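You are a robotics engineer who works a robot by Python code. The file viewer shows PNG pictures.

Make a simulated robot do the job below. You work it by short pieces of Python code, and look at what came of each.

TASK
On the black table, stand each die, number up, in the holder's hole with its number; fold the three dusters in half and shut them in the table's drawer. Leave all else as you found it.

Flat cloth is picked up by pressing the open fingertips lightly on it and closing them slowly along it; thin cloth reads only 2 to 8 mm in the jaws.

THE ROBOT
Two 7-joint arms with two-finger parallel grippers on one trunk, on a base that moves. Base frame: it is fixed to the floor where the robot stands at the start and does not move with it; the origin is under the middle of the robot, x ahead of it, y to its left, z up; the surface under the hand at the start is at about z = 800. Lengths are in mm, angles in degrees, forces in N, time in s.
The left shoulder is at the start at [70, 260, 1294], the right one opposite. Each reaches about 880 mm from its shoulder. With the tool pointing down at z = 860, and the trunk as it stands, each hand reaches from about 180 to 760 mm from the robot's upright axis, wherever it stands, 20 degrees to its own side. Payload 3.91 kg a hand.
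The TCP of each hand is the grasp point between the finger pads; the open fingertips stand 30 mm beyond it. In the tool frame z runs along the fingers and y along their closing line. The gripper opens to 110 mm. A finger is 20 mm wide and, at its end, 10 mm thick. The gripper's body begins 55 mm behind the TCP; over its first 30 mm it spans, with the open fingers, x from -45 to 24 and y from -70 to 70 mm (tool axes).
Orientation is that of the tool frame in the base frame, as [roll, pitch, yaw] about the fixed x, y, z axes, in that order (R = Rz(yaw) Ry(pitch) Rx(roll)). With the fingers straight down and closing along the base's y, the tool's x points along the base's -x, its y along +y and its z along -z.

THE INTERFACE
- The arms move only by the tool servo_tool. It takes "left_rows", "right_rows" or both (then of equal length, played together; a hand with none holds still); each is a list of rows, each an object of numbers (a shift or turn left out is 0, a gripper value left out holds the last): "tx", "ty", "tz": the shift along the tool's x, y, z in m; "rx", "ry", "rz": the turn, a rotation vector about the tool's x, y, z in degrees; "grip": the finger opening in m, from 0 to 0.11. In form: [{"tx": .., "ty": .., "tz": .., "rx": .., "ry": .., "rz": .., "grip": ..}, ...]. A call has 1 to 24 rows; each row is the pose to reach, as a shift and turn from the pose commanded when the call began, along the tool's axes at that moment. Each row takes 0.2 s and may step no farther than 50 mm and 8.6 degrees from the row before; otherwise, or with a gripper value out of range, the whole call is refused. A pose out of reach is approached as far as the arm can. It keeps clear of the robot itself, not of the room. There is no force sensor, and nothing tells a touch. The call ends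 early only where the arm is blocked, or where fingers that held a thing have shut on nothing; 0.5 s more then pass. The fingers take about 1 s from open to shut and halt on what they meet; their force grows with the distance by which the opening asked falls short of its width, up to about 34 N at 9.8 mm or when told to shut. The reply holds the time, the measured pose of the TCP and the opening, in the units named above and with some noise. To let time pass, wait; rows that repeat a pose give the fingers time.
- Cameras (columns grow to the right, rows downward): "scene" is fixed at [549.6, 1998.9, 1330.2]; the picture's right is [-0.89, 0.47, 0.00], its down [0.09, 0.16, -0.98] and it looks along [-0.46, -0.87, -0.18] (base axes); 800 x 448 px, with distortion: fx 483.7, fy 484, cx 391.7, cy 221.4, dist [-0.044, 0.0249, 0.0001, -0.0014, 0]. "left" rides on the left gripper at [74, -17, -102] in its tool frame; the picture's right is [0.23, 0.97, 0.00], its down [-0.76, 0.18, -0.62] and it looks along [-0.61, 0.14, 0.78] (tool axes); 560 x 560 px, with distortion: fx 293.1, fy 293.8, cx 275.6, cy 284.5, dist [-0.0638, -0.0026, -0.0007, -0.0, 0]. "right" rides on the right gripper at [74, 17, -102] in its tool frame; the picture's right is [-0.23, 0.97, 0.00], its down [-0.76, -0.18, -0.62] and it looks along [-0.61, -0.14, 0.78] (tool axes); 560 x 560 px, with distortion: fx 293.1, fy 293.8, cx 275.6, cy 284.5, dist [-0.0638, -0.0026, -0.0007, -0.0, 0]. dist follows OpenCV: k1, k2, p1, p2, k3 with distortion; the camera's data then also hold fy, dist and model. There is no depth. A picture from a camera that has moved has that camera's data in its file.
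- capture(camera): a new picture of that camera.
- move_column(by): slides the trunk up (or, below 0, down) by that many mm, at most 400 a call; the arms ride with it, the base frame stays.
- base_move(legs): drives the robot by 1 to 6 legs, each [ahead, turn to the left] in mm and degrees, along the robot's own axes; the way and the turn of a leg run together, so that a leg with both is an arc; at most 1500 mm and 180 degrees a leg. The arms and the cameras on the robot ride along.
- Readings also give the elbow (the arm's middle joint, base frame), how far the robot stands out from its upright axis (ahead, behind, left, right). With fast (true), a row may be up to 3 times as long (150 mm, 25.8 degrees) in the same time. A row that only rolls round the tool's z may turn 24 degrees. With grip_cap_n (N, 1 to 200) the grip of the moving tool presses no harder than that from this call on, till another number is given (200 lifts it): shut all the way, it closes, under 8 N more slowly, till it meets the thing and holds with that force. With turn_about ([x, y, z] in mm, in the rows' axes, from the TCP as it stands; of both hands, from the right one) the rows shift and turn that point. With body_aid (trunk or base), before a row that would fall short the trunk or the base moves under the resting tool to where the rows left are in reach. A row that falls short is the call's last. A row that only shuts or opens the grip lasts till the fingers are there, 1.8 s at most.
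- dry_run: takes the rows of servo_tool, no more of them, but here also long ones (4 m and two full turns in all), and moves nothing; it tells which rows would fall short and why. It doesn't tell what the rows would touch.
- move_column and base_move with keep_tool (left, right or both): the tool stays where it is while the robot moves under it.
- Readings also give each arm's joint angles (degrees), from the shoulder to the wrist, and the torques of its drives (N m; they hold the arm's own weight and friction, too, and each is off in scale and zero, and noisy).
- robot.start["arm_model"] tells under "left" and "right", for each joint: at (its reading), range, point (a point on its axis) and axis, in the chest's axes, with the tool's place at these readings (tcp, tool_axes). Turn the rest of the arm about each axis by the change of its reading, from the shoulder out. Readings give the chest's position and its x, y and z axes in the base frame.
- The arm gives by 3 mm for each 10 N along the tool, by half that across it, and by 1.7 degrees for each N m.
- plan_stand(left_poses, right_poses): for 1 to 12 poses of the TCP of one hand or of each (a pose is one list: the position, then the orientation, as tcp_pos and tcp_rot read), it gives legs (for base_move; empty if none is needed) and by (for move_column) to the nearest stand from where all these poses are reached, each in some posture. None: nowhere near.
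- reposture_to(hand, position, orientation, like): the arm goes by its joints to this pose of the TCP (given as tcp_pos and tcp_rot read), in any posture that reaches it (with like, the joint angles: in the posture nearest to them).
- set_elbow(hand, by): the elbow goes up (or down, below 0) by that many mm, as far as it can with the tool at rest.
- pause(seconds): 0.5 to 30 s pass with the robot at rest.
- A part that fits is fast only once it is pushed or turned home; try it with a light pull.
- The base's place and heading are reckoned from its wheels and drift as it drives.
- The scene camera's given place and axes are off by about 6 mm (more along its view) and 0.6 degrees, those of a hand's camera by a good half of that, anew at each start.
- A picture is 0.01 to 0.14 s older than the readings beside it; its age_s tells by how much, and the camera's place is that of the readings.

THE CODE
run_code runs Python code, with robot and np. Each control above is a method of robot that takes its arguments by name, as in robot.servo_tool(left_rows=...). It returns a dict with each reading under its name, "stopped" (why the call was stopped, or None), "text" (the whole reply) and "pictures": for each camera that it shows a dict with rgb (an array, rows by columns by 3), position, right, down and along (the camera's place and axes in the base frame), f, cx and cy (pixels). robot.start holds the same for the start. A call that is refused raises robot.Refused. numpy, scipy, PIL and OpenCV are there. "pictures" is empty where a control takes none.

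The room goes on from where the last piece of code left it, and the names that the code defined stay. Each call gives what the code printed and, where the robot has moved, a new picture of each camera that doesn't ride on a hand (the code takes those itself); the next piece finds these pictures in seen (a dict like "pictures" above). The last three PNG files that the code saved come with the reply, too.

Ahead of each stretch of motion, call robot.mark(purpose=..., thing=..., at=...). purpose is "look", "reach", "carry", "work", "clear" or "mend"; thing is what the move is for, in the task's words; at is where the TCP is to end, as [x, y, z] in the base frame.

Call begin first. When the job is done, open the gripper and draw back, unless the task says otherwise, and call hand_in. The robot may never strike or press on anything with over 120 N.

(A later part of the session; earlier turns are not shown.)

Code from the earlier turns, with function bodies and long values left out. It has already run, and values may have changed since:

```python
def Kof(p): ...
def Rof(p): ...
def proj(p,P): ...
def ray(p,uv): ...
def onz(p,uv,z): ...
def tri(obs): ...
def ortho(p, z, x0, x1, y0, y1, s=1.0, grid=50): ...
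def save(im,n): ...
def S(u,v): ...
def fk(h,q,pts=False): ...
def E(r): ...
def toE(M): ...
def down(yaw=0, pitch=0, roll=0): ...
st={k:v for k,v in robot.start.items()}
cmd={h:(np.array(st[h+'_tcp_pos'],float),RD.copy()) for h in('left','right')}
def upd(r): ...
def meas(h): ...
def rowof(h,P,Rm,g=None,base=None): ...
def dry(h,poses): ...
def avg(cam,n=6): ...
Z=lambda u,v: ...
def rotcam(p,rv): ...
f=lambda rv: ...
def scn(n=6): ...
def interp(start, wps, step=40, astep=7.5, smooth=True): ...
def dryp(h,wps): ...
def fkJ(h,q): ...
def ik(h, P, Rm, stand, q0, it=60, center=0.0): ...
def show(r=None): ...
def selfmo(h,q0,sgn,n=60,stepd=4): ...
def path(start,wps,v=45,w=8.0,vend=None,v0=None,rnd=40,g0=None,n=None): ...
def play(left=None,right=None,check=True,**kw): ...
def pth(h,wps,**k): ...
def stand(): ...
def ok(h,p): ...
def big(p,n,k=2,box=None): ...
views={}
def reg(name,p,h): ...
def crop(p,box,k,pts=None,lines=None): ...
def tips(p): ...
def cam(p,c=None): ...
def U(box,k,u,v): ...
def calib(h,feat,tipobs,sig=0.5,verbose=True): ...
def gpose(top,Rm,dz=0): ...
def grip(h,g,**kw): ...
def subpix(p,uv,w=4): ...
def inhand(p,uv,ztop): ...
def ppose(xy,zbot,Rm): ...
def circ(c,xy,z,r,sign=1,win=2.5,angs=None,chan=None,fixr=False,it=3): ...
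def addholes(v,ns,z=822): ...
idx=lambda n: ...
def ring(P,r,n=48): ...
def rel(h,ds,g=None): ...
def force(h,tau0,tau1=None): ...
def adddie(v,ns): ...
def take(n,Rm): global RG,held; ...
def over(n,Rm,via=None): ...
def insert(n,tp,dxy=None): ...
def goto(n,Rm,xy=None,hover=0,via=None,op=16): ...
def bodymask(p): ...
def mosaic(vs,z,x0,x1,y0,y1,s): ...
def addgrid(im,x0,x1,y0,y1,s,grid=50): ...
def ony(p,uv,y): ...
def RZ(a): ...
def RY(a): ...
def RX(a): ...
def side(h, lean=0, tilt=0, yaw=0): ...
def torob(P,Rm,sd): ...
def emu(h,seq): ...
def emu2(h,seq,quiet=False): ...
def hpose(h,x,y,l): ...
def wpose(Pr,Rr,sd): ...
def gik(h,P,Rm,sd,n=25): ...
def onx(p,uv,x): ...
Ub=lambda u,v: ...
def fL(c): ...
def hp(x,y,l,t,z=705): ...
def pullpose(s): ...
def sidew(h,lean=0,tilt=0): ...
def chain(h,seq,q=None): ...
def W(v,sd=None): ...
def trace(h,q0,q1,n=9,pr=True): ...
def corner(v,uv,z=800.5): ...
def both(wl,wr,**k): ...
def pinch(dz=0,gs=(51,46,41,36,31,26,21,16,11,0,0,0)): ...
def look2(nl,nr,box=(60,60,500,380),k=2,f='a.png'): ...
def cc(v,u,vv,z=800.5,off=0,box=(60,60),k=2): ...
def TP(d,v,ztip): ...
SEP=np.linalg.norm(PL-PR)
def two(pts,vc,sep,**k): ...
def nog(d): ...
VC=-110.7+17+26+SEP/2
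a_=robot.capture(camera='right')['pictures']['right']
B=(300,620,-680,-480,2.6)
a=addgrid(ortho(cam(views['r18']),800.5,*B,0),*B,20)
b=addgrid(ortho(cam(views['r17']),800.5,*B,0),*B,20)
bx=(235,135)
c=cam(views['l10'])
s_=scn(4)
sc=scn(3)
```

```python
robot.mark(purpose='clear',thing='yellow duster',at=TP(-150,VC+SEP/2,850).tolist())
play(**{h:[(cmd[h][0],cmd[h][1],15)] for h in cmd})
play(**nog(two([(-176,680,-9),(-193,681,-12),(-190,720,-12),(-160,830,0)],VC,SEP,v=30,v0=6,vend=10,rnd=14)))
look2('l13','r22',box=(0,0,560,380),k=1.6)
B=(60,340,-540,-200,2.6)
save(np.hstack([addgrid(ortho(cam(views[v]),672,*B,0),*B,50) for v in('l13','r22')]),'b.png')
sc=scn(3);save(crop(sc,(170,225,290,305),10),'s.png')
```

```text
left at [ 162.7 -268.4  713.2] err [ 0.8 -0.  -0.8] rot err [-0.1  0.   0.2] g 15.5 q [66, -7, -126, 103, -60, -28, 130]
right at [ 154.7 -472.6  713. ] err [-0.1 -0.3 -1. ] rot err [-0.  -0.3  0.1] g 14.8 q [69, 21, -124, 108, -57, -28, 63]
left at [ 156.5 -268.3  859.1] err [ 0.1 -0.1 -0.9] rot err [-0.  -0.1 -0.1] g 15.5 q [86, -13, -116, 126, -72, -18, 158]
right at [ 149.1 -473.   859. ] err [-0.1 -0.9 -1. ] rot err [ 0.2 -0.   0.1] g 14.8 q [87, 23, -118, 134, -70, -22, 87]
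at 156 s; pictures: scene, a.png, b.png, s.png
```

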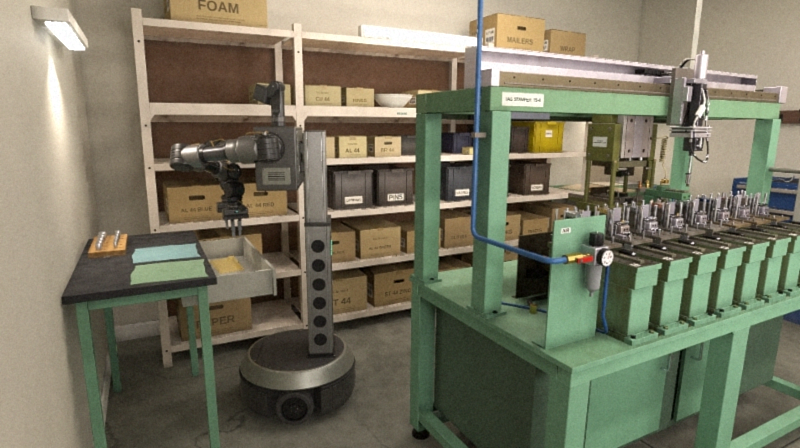

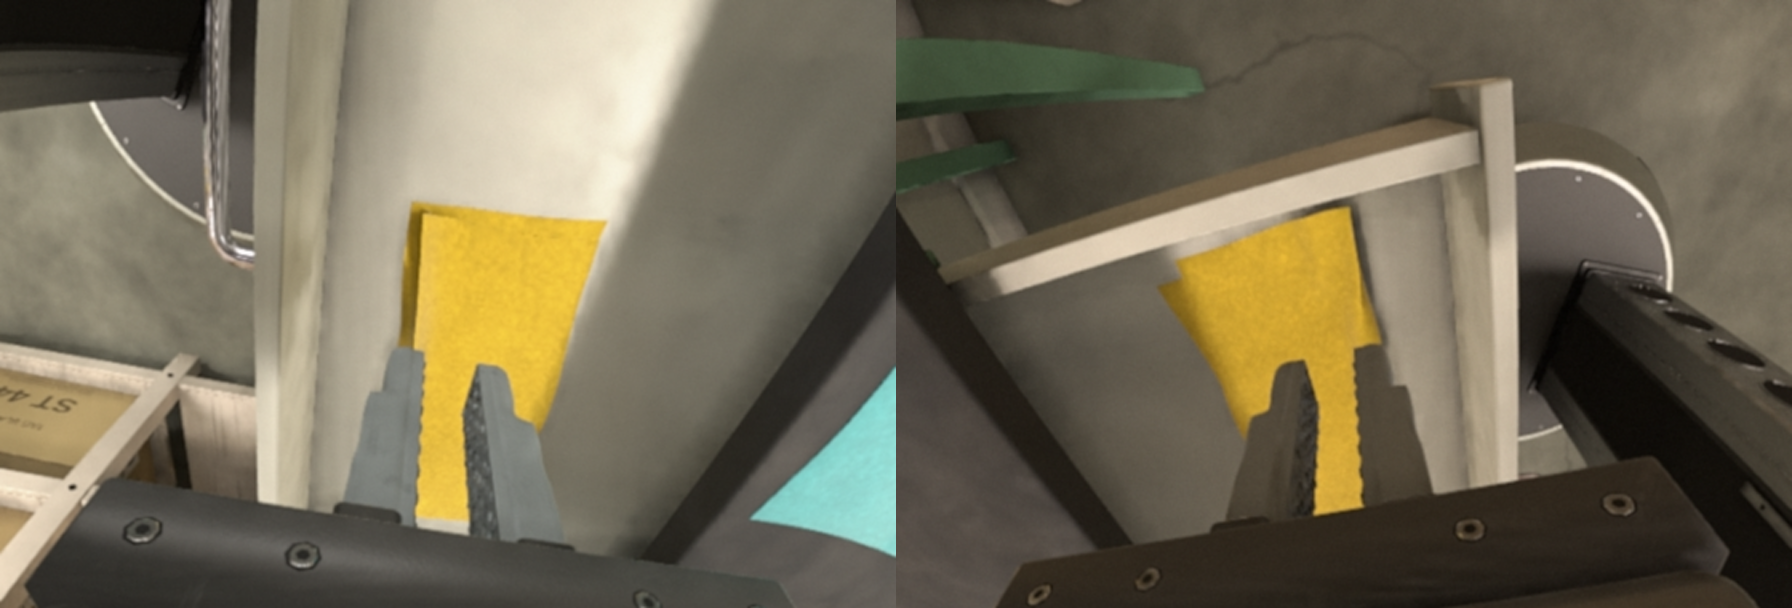

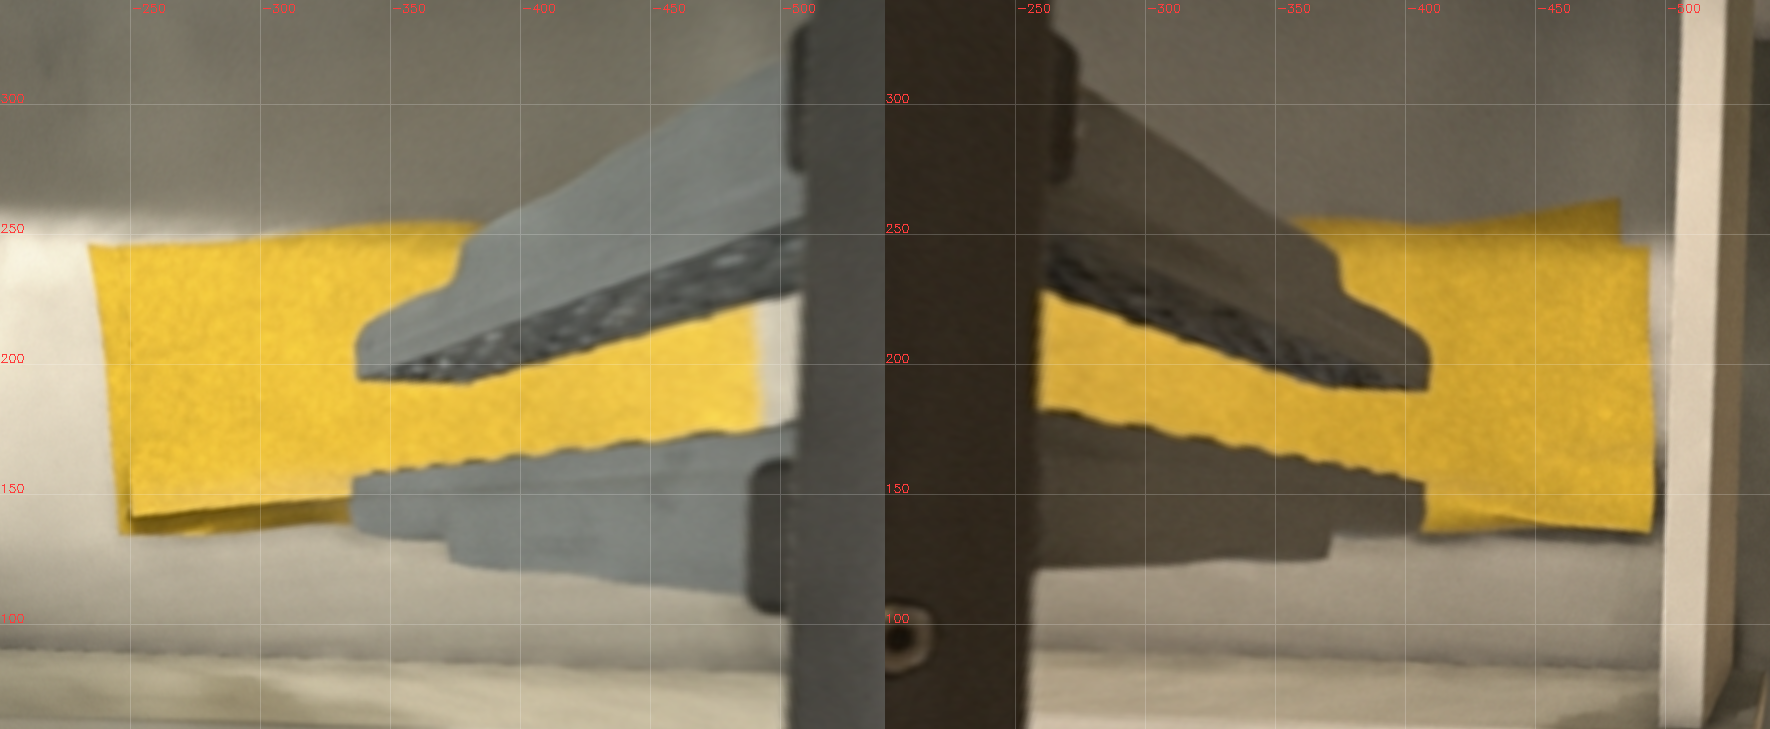

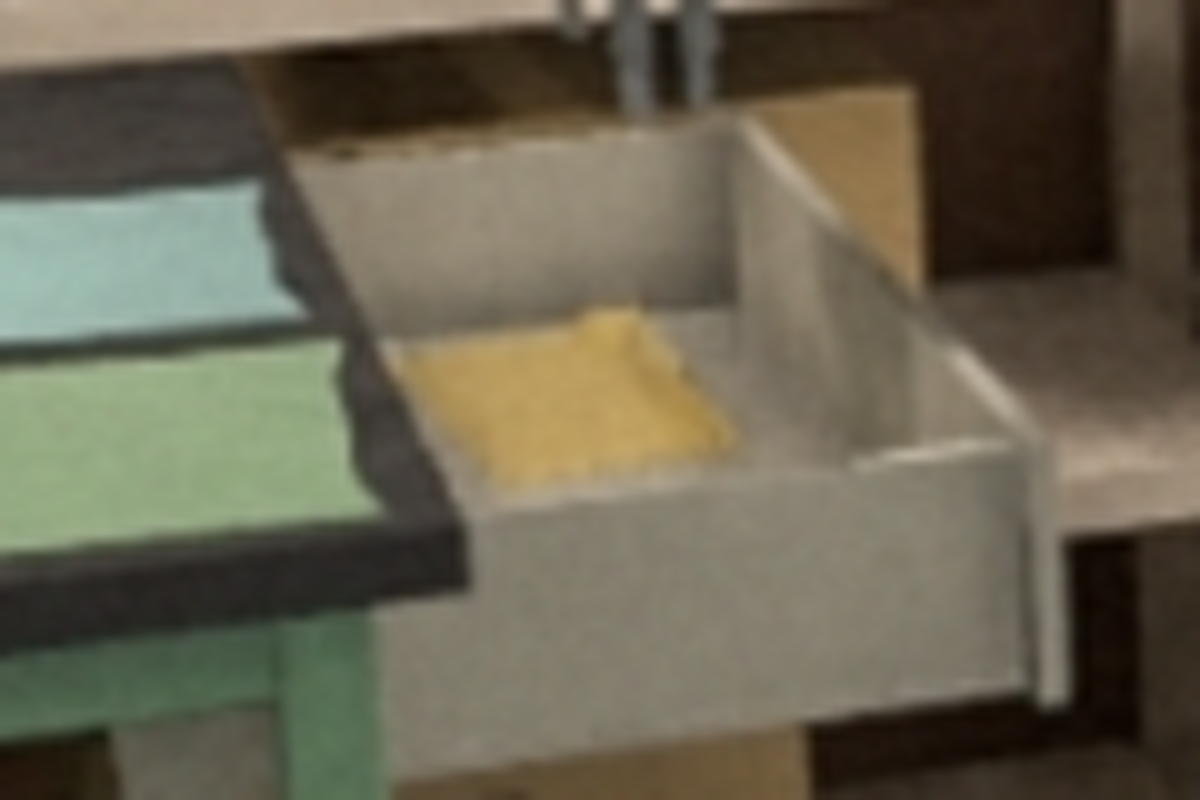

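```python
robot.mark(purpose='reach',thing='green duster',at=[481,178,925])
r=robot.base_move(legs=[[0,43]]);upd(r);show()
for h in cmd: cmd[h]=meas(h)
GY=-4.8
gl=np.array([481,178,925.]);gr=np.array([464,-22,925.])
mv=both([(gl,side('left',yaw=GY),56)],[(gr,side('right',yaw=GY),56)],vend=12)
play(**mv)
look2('l14','r23',box=(0,0,560,380),k=1.6)
B=(300,640,-100,270,2.4)
save(np.hstack([addgrid(ortho(cam(views[v]),800.5,*B,0),*B,50) for v in('l14','r23')]),'b.png')
```

```text
left [154.4, -76.9, 859.1] [-180.0, -0.1, 131.3] g 15.5 q [85.6, -12.9, -116.0, 125.7, -71.7, -17.8, 157.5] elb [266.0, 114.0, 1202.0]
right [289.1, -231.4, 858.7] [179.9, 0.2, -48.6] g 14.8 q [86.6, 22.7, -118.4, 133.6, -69.5, -22.4, 86.7] elb [449.0, -383.0, 1207.0]
base [-85.5, -175.1, 20.2] chest [-85.0, -176.6, 1242.9] clock 158.5 stopped None
left at [481.6 178.4 925.2] err [0.6 0.4 0.2] rot err [-0.2  0.1 -0.3] g 54.4 q [97, 1, -130, 54, -60, 29, 33]
right at [464.  -21.9 925.5] err [0.  0.1 0.5] rot err [ 0.1 -0.2 -0.1] g 55.8 q [94, 2, -111, 74, -71, 10, 98]
at 161 s; pictures: scene, a.png, b.png
```

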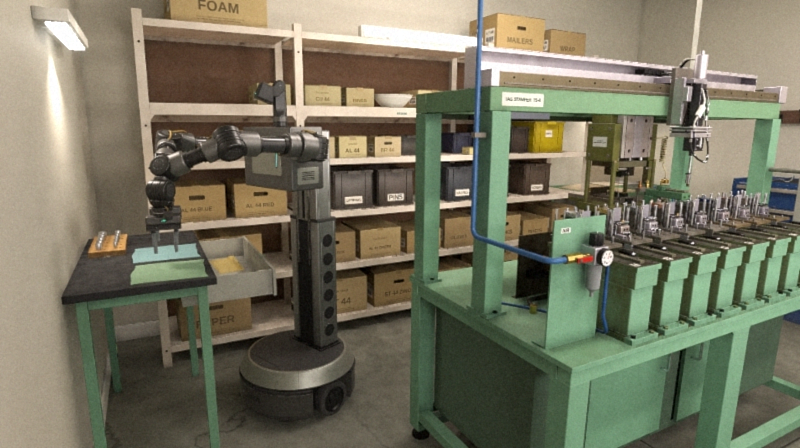

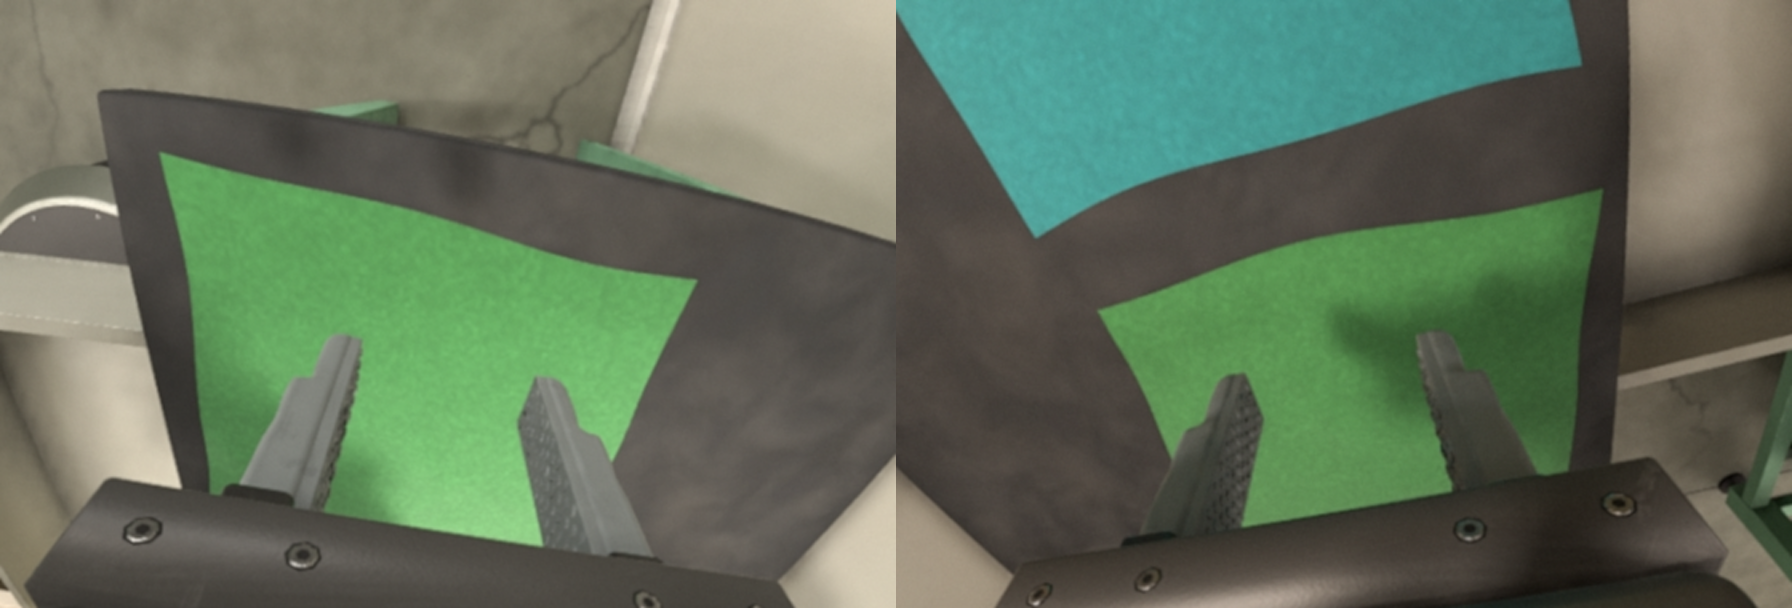

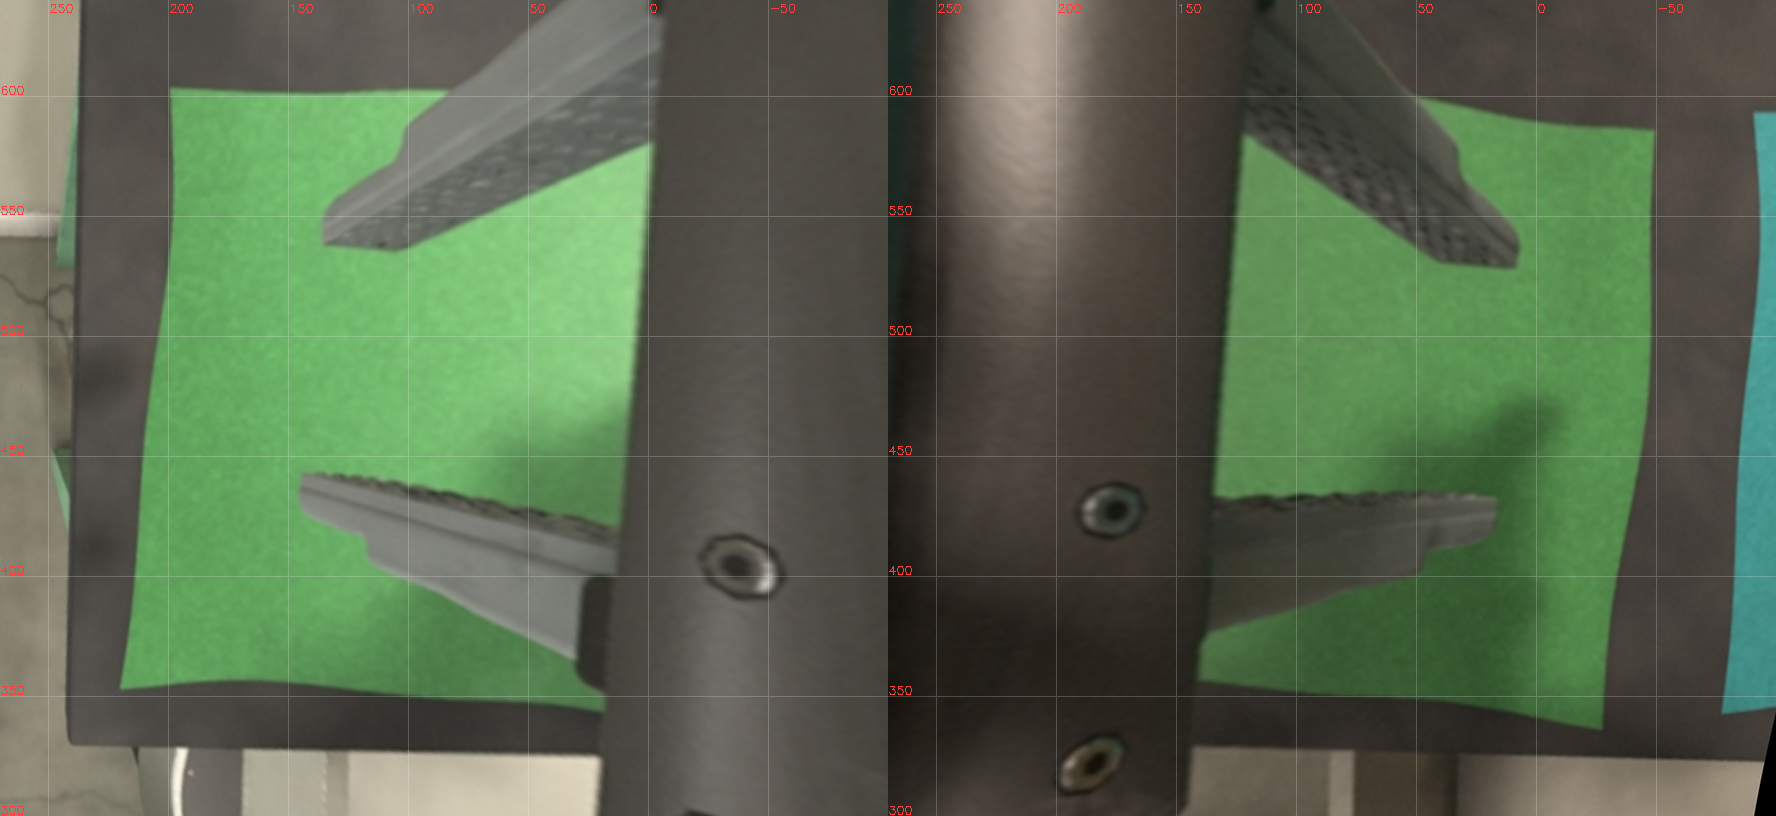

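```python
def cn(v,u,vv,z=800.5): 
    u=u-896 if u>=896 else u
    return onz(cam(views[v]),subpix(views[v],U((0,0),1.6,u,vv),3),z)[0]
GC=dict(NL=cn('l14',159,152),FL=cn('l14',698,280),NR=cn('r23',1603,188),FR=cn('r23',1098,310));print({k:v.round(1) for k,v in GC.items()})
print('blue',cn('r23',1582,66).round(1),cn('r23',1036,238).round(1))
cl=cam(views['l14']);cr=cam(views['r23']);Q=lambda u,v:U((0,0),1.6,u-896 if u>=896 else u,v)
print('edge',onz(cl,[Q(99,93),Q(178,484)],799.3).round(1).tolist(),onz(cr,[Q(1628,10),Q(1612,455)],799.3).round(1).tolist())
print('left wall',onz(cl,[Q(2,252),Q(128,266),Q(2,283),Q(135,296)],761)[:,:2].round().tolist(),onz(cr,[Q(1620,375),Q(1790,335),Q(1620,389),Q(1790,349)],761)[:,:2].round().tolist())
PL=np.array([477.6,182.3,828.0]);PR=np.array([463.6,-19.5,828.0]);GY=-4.4
RL,RR=side('left',yaw=GY),side('right',yaw=GY)
play(**both([(PL+[0,0,35],RL,56),(PL,RL,56)],[(PR+[0,0,35],RR,56),(PR,RR,56)],vend=3,rnd=30))
```

```text
{'NL': array([353.1, 220.1, 800.5]), 'FL': array([603.5, 199.3, 800.5]), 'NR': array([336.1, -27.3, 800.5]), 'FR': array([585.9, -49.4, 800.5])}
blue [342.9 -77.2 800.5] [593.2 -90.5 800.5]
edge [[330.0, 240.5, 799.3], [322.7, 22.8, 799.3]] [[322.2, -91.5, 799.3], [327.8, 137.5, 799.3]]
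left wall [[226.0, 155.0], [303.0, 154.0], [219.0, 136.0], [303.0, 136.0]] [[307.0, 105.0], [193.0, 108.0], [306.0, 116.0], [190.0, 120.0]]
left at [478.4 182.3 831.3] err [0.8 0.  3.3] rot err [ 0.1 -0.2 -0.1] g 56.9 q [84, -2, -127, 40, -60, 23, 25]
right at [463.6 -19.2 831.5] err [0.  0.3 3.5] rot err [ 0.1 -0.1 -0. ] g 55.8 q [84, -2, -115, 63, -65, 6, 92]
at 163 s; pictures: scene
```

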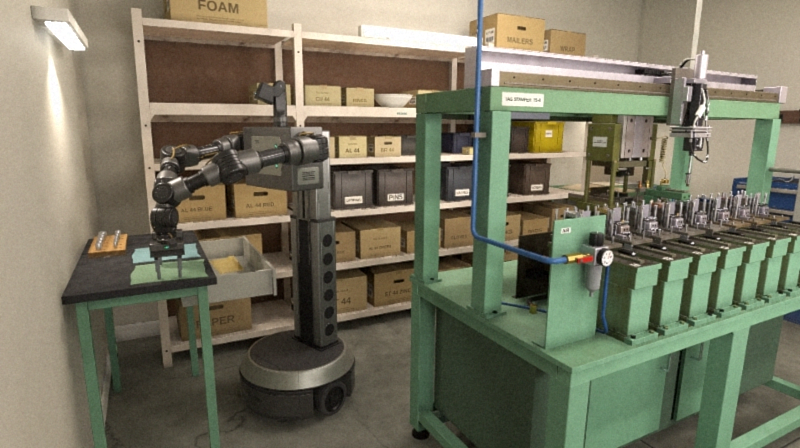

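```python
robot.mark(purpose='work',thing='green duster',at=PL.tolist())
pinch(0,(50,43,35,26,15,0))
look2('l15','r24',box=(0,0,560,380),k=1.6)
B=(300,640,-100,270,2.4)
save(np.hstack([addgrid(ortho(cam(views[v]),800.5,*B,0),*B,50) for v in('l15','r24')]),'b.png')
```

```text
left at [475.7 181.9 831.2] err [-1.9 -0.4  3.2] rot err [ 0.2 -0.  -0. ] g 5.8 q [84, -1, -127, 41, -60, 22, 26]
right at [463.  -19.  831.5] err [-0.6  0.5  3.5] rot err [ 0.1 -0.2 -0.2] g 2.2 q [84, -2, -115, 63, -65, 6, 93]
at 171 s; pictures: scene, a.png, b.png
```

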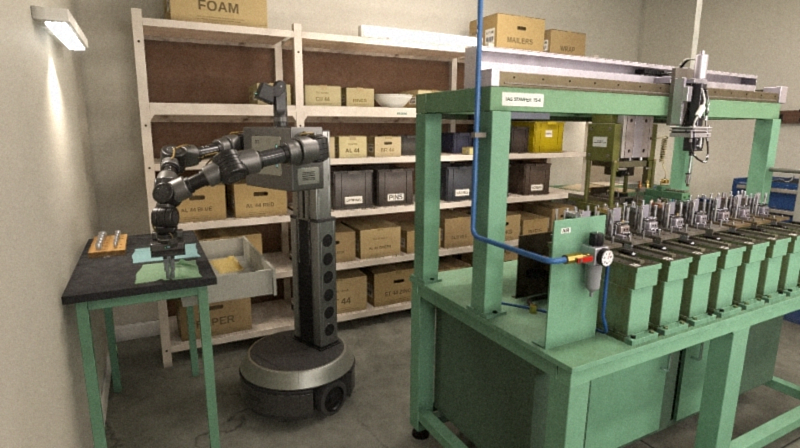

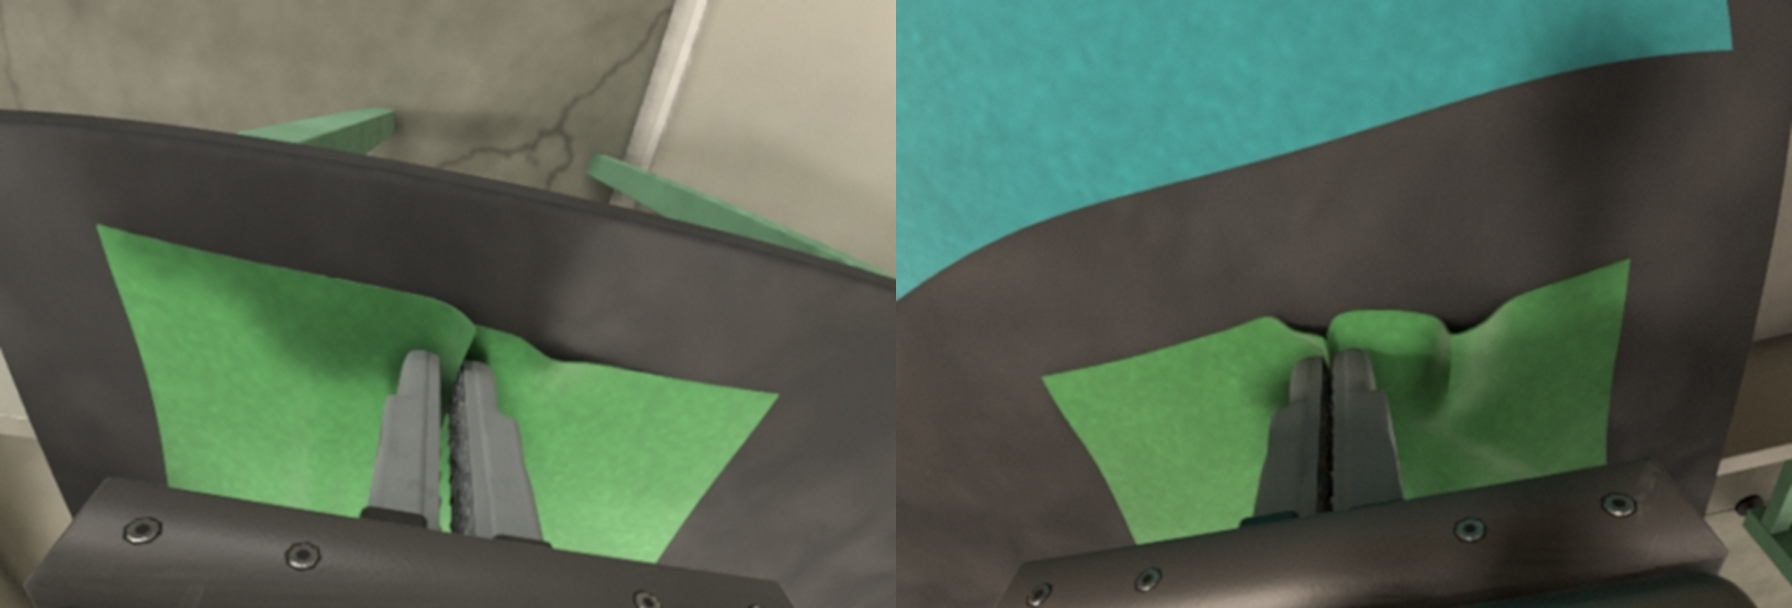

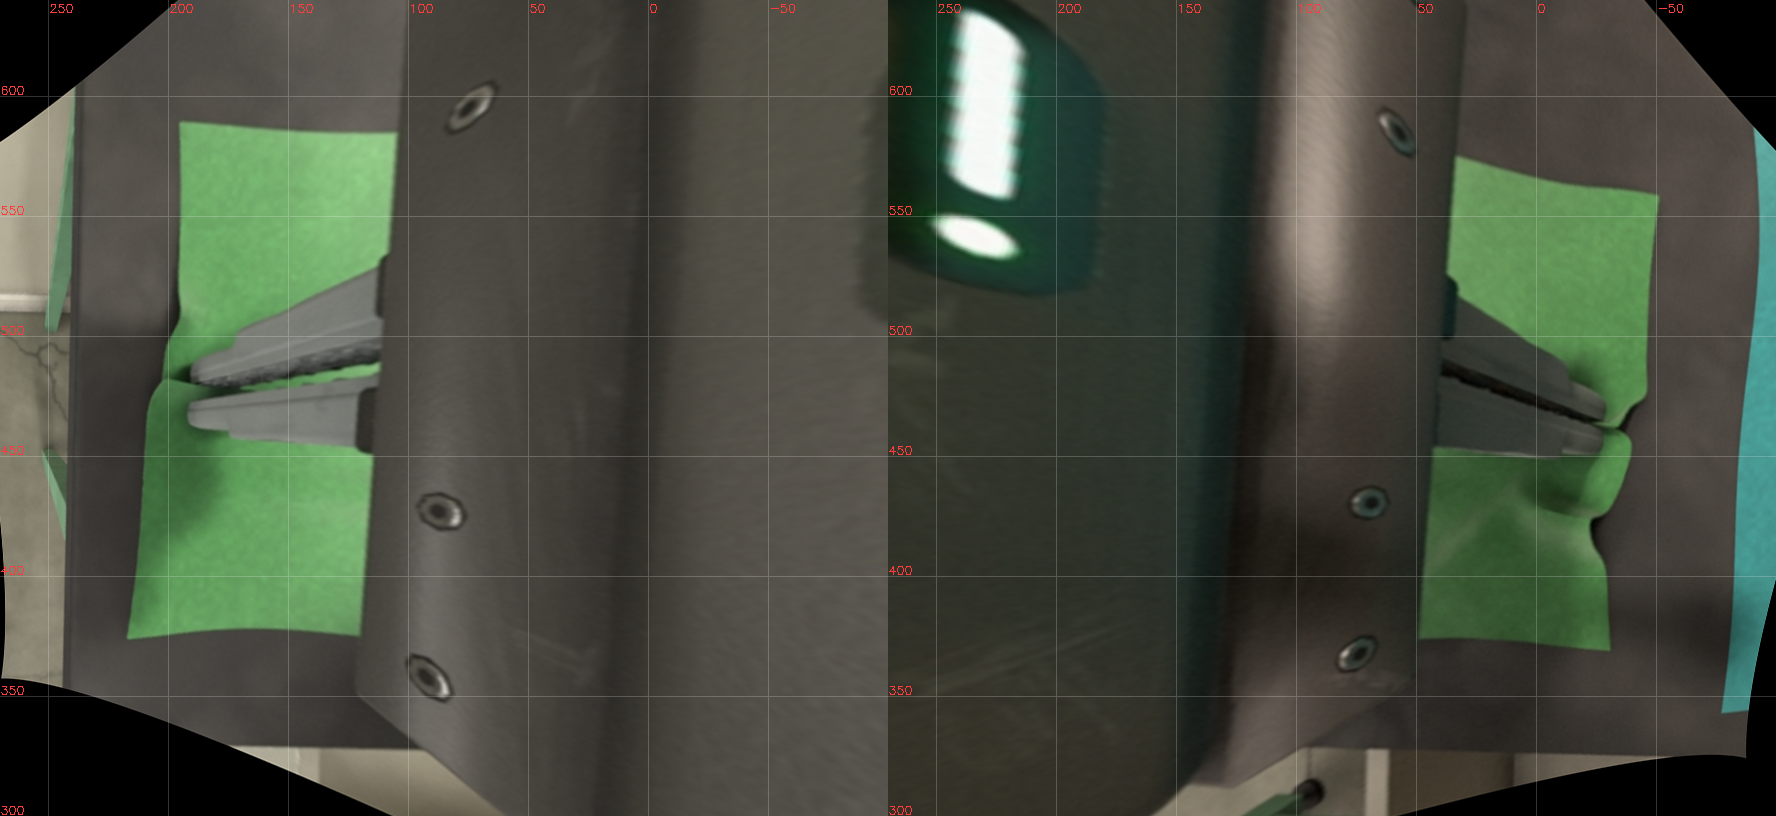

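```python
TY=-1.4;DX=RZ(TY)@np.array([1.,0,0]);DY=RZ(TY)@np.array([0,1.,0]);EDGE=np.array([324.4,0,0.])
SEP=np.linalg.norm(PL-PR);VC=63.5-SEP/2;print(SEP,VC)
robot.mark(purpose='work',thing='green duster',at=(PL+[0,0,135]).tolist())
play(**nog(both([(PL+[0,0,137],RL)],[(PR+[0,0,137],RR)],v=25,v0=6,vend=14)))
look2('l16','r25',box=(150,80,400,300),k=3,f='b.png')
assert st['left_grip_width']>1.2 and st['right_grip_width']>1.2
robot.mark(purpose='carry',thing='green duster',at=TP(-170,VC+SEP/2,684).tolist())
play(**nog(two([(-42,930),(-36,818)],VC,SEP,v=30,v0=8,vend=5,rnd=50)))
look2('l17','r26',box=(0,0,560,380),k=1.6)
```

```text
202.28504640729133 -37.642523203645666
left at [477.7 182.7 964.9] err [ 0.1  0.4 -0.1] rot err [ 0.2 -0.  -0. ] g 1.8 q [99, 4, -120, 55, -70, 23, 28]
right at [464.1 -19.  965. ] err [0.5 0.5 0. ] rot err [-0.  -0.1 -0.2] g 2.2 q [100, 1, -112, 76, -71, 15, 100]
left at [290.4  65.  847.8] err [ 0.4  0.6 -0.2] rot err [-0.3 -0.2 -0.1] g 1.8 q [88, 11, -117, 106, -64, -9, 72]
right at [ 285.3 -137.4  848. ] err [0.3 0.5 0. ] rot err [-0.1 -0.1  0.1] g 2.2 q [87, 8, -118, 120, -67, -16, 131]
at 177 s; pictures: scene, b.png, a.png
```

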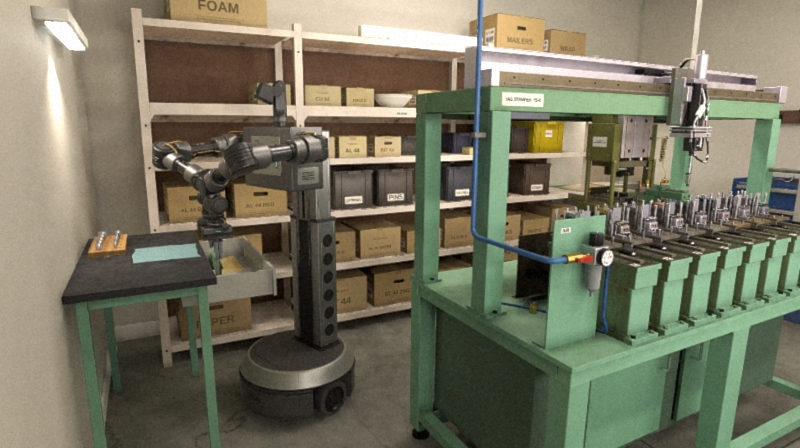

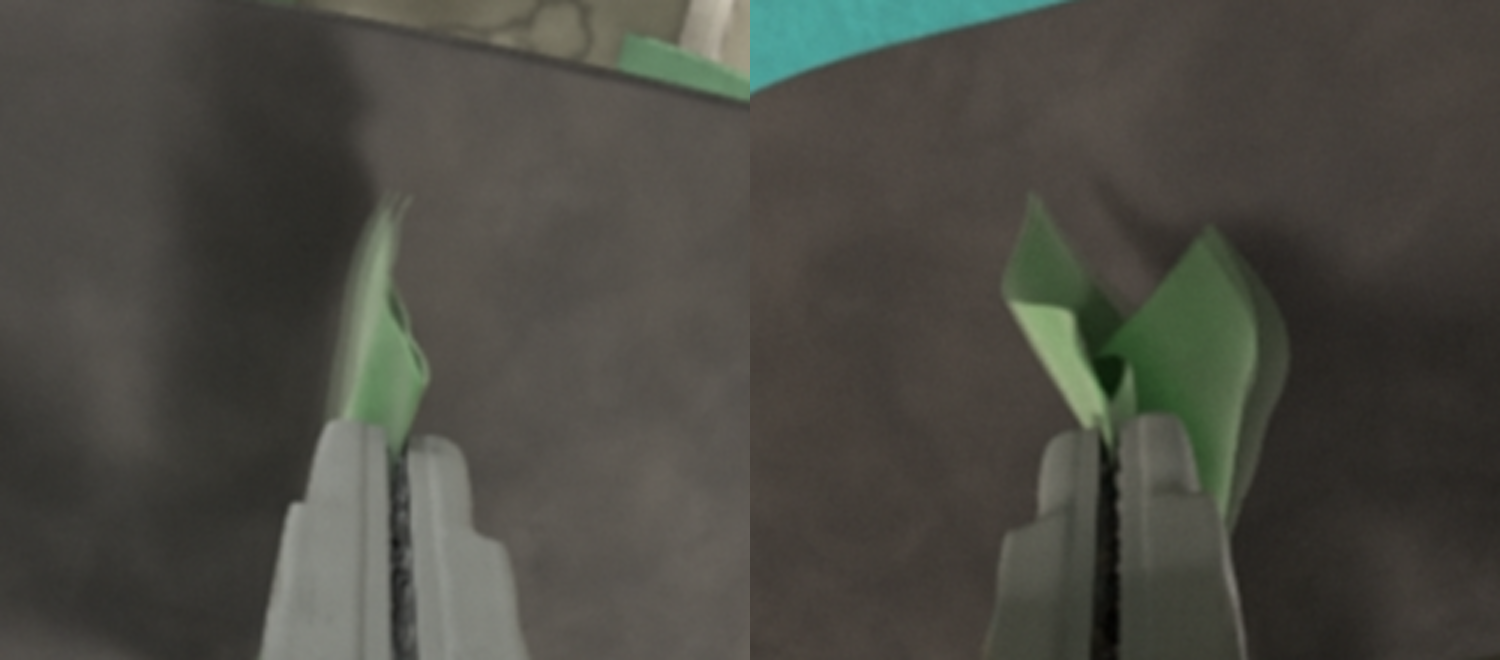

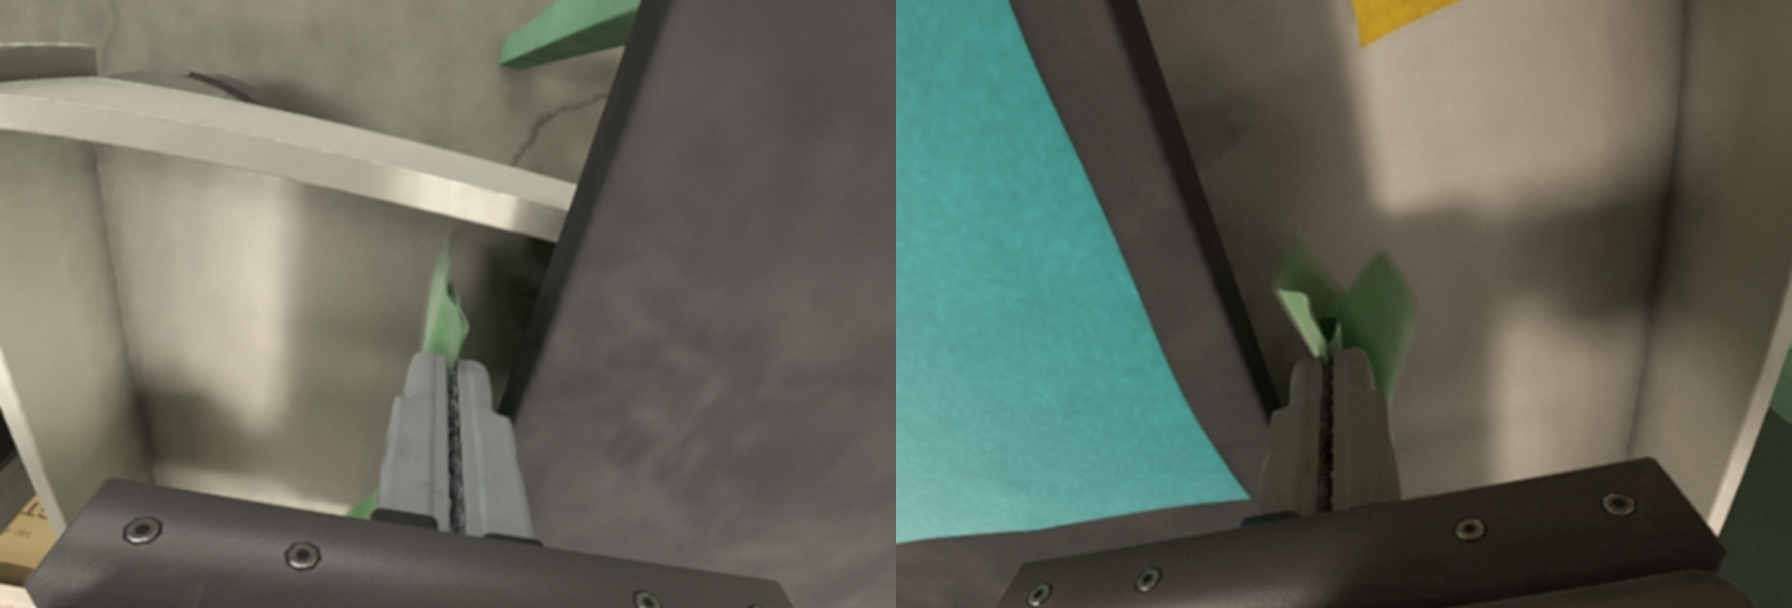

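```python
r_=reg('r26b',avg('right',1),'right');l_=reg('l17b',avg('left',1),'left');s_=scn(2)
a=np.clip(crop(cam(r_),(215,125,345,275),6)*1.5,0,255).astype(np.uint8);b=np.clip(crop(cam(l_),(200,125,330,335),4)*1.2,0,255).astype(np.uint8)
save(a,'a.png');save(crop(s_,(170,205,290,305),9),'s.png')
c=cam(r_);print(onz(c,[Q(1384,252),Q(1416,300),Q(1297,235),Q(1385,420)],715).round().tolist())
```

```text
[[259.0, -145.0, 715.0], [248.0, -117.0, 715.0], [298.0, -163.0, 715.0], [278.0, -47.0, 715.0]]
at 177 s; pictures: a.png, s.png
```

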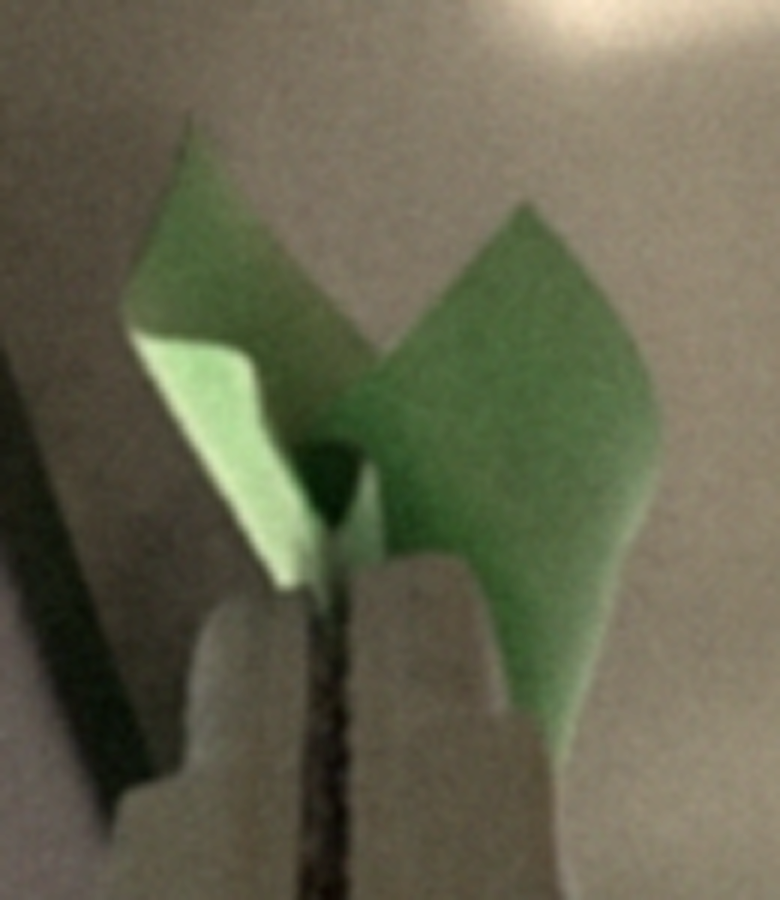

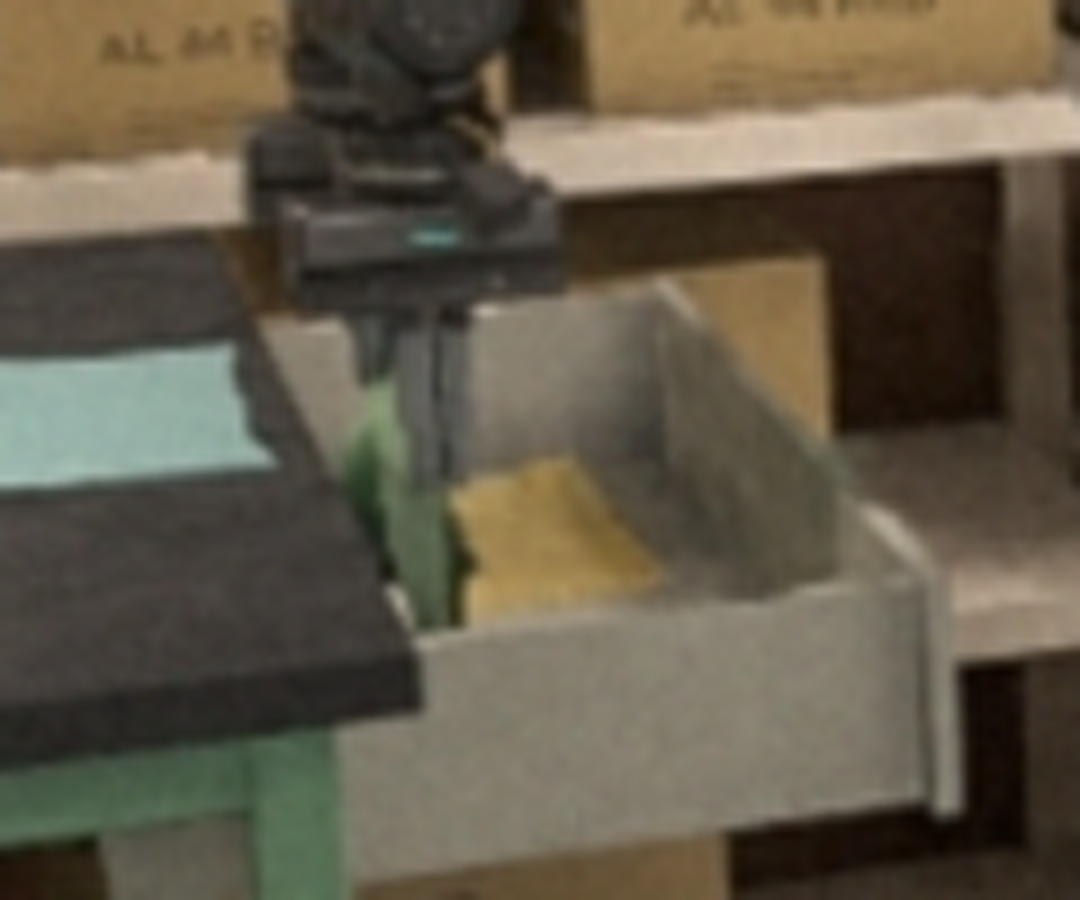

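```python
robot.mark(purpose='work',thing='green duster',at=TP(-174,VC+SEP/2,684).tolist())
play(**nog(two([(-39,792),(-56,767),(-104,752),(-174,684,-6)],VC,SEP,v=17,v0=6,vend=5,rnd=20)))
look2('l18','r27',box=(0,0,560,380),k=1.6)
sc=scn(3);save(crop(sc,(170,225,290,305),10),'s.png')
```

```text
left at [155.3  67.9 713.3] err [ 0.2  0.2 -0.5] rot err [-0.   0.  -0.2] g 1.8 q [70, 13, -126, 108, -58, -25, 71]
right at [ 149.9 -134.5  713.7] err [-0.3  0.1 -0.1] rot err [ 0.2 -0.2  0.1] g 2.2 q [65, -2, -126, 110, -60, -31, 131]
at 181 s; pictures: scene, a.png, s.png
```

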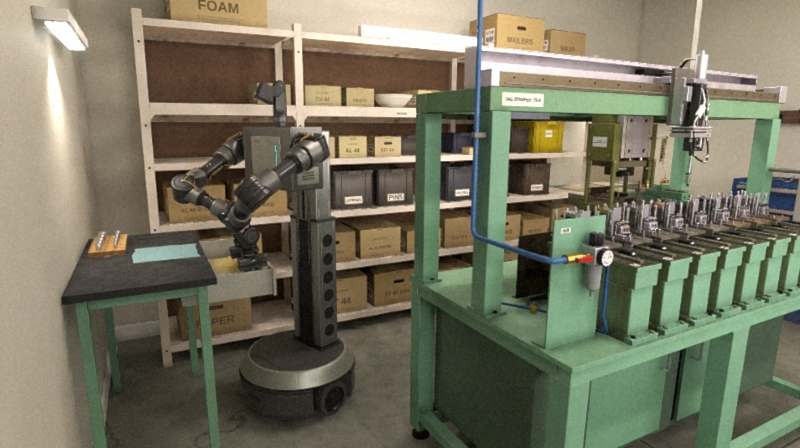

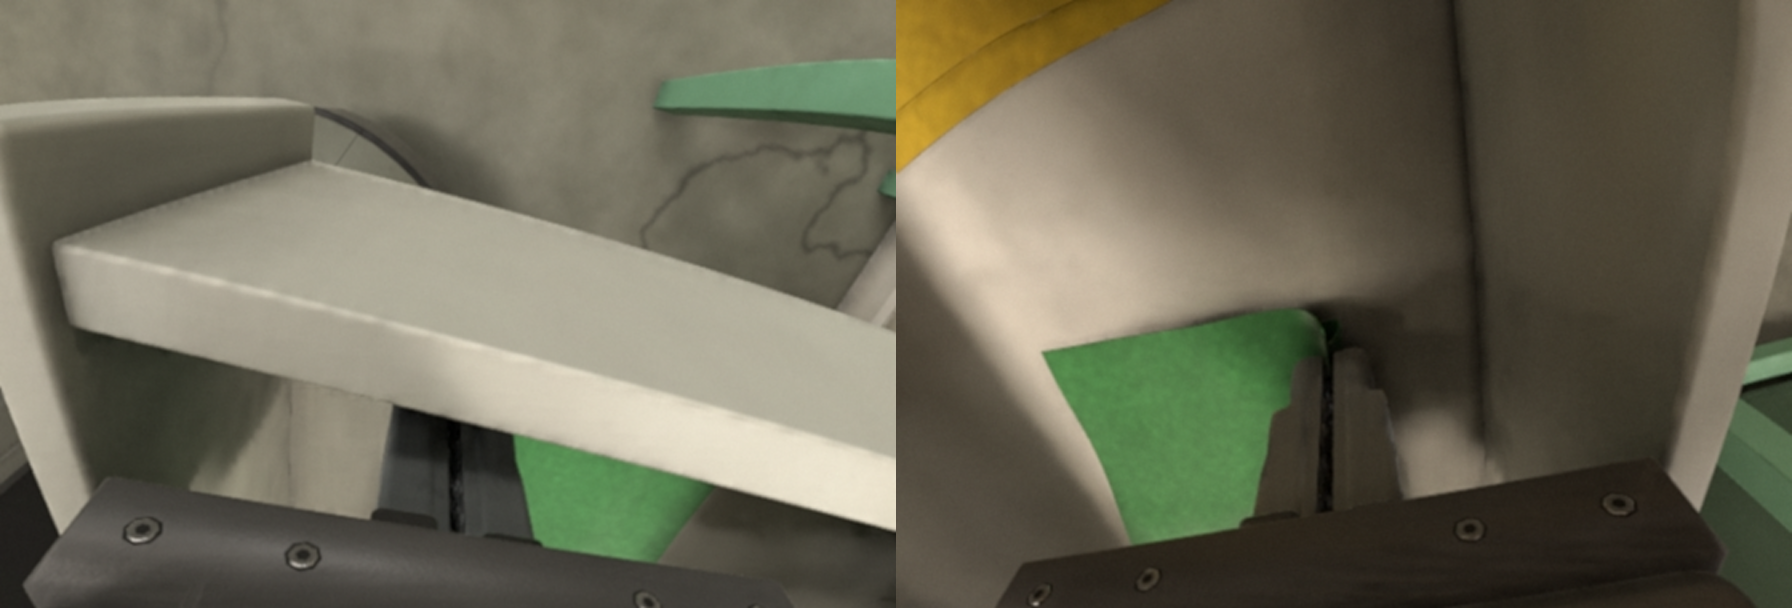

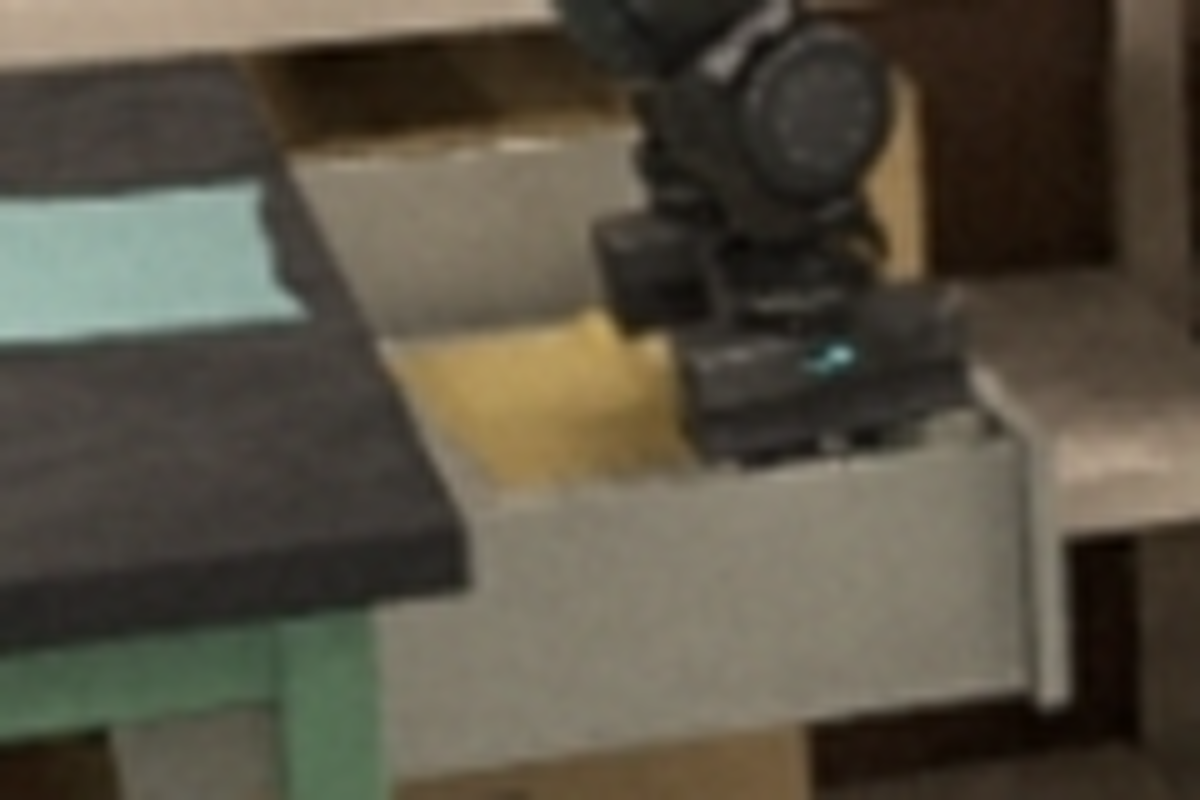

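```python
p=reg('r27',avg('right',10),'right');c=cam(p)
im=crop(c,(70,170,320,350),6).astype(float);im=np.clip(255*(im/255)**0.6*1.15,0,255).astype(np.uint8);save(im,'a.png')
B=(120,280,-190,-40,6)
im=ortho(c,673,*B,0).astype(float);im=np.clip((im-40)*2.2,0,255).astype(np.uint8);save(addgrid(im,*B,20),'b.png')
```

```text
at 181 s; pictures: a.png, b.png
```

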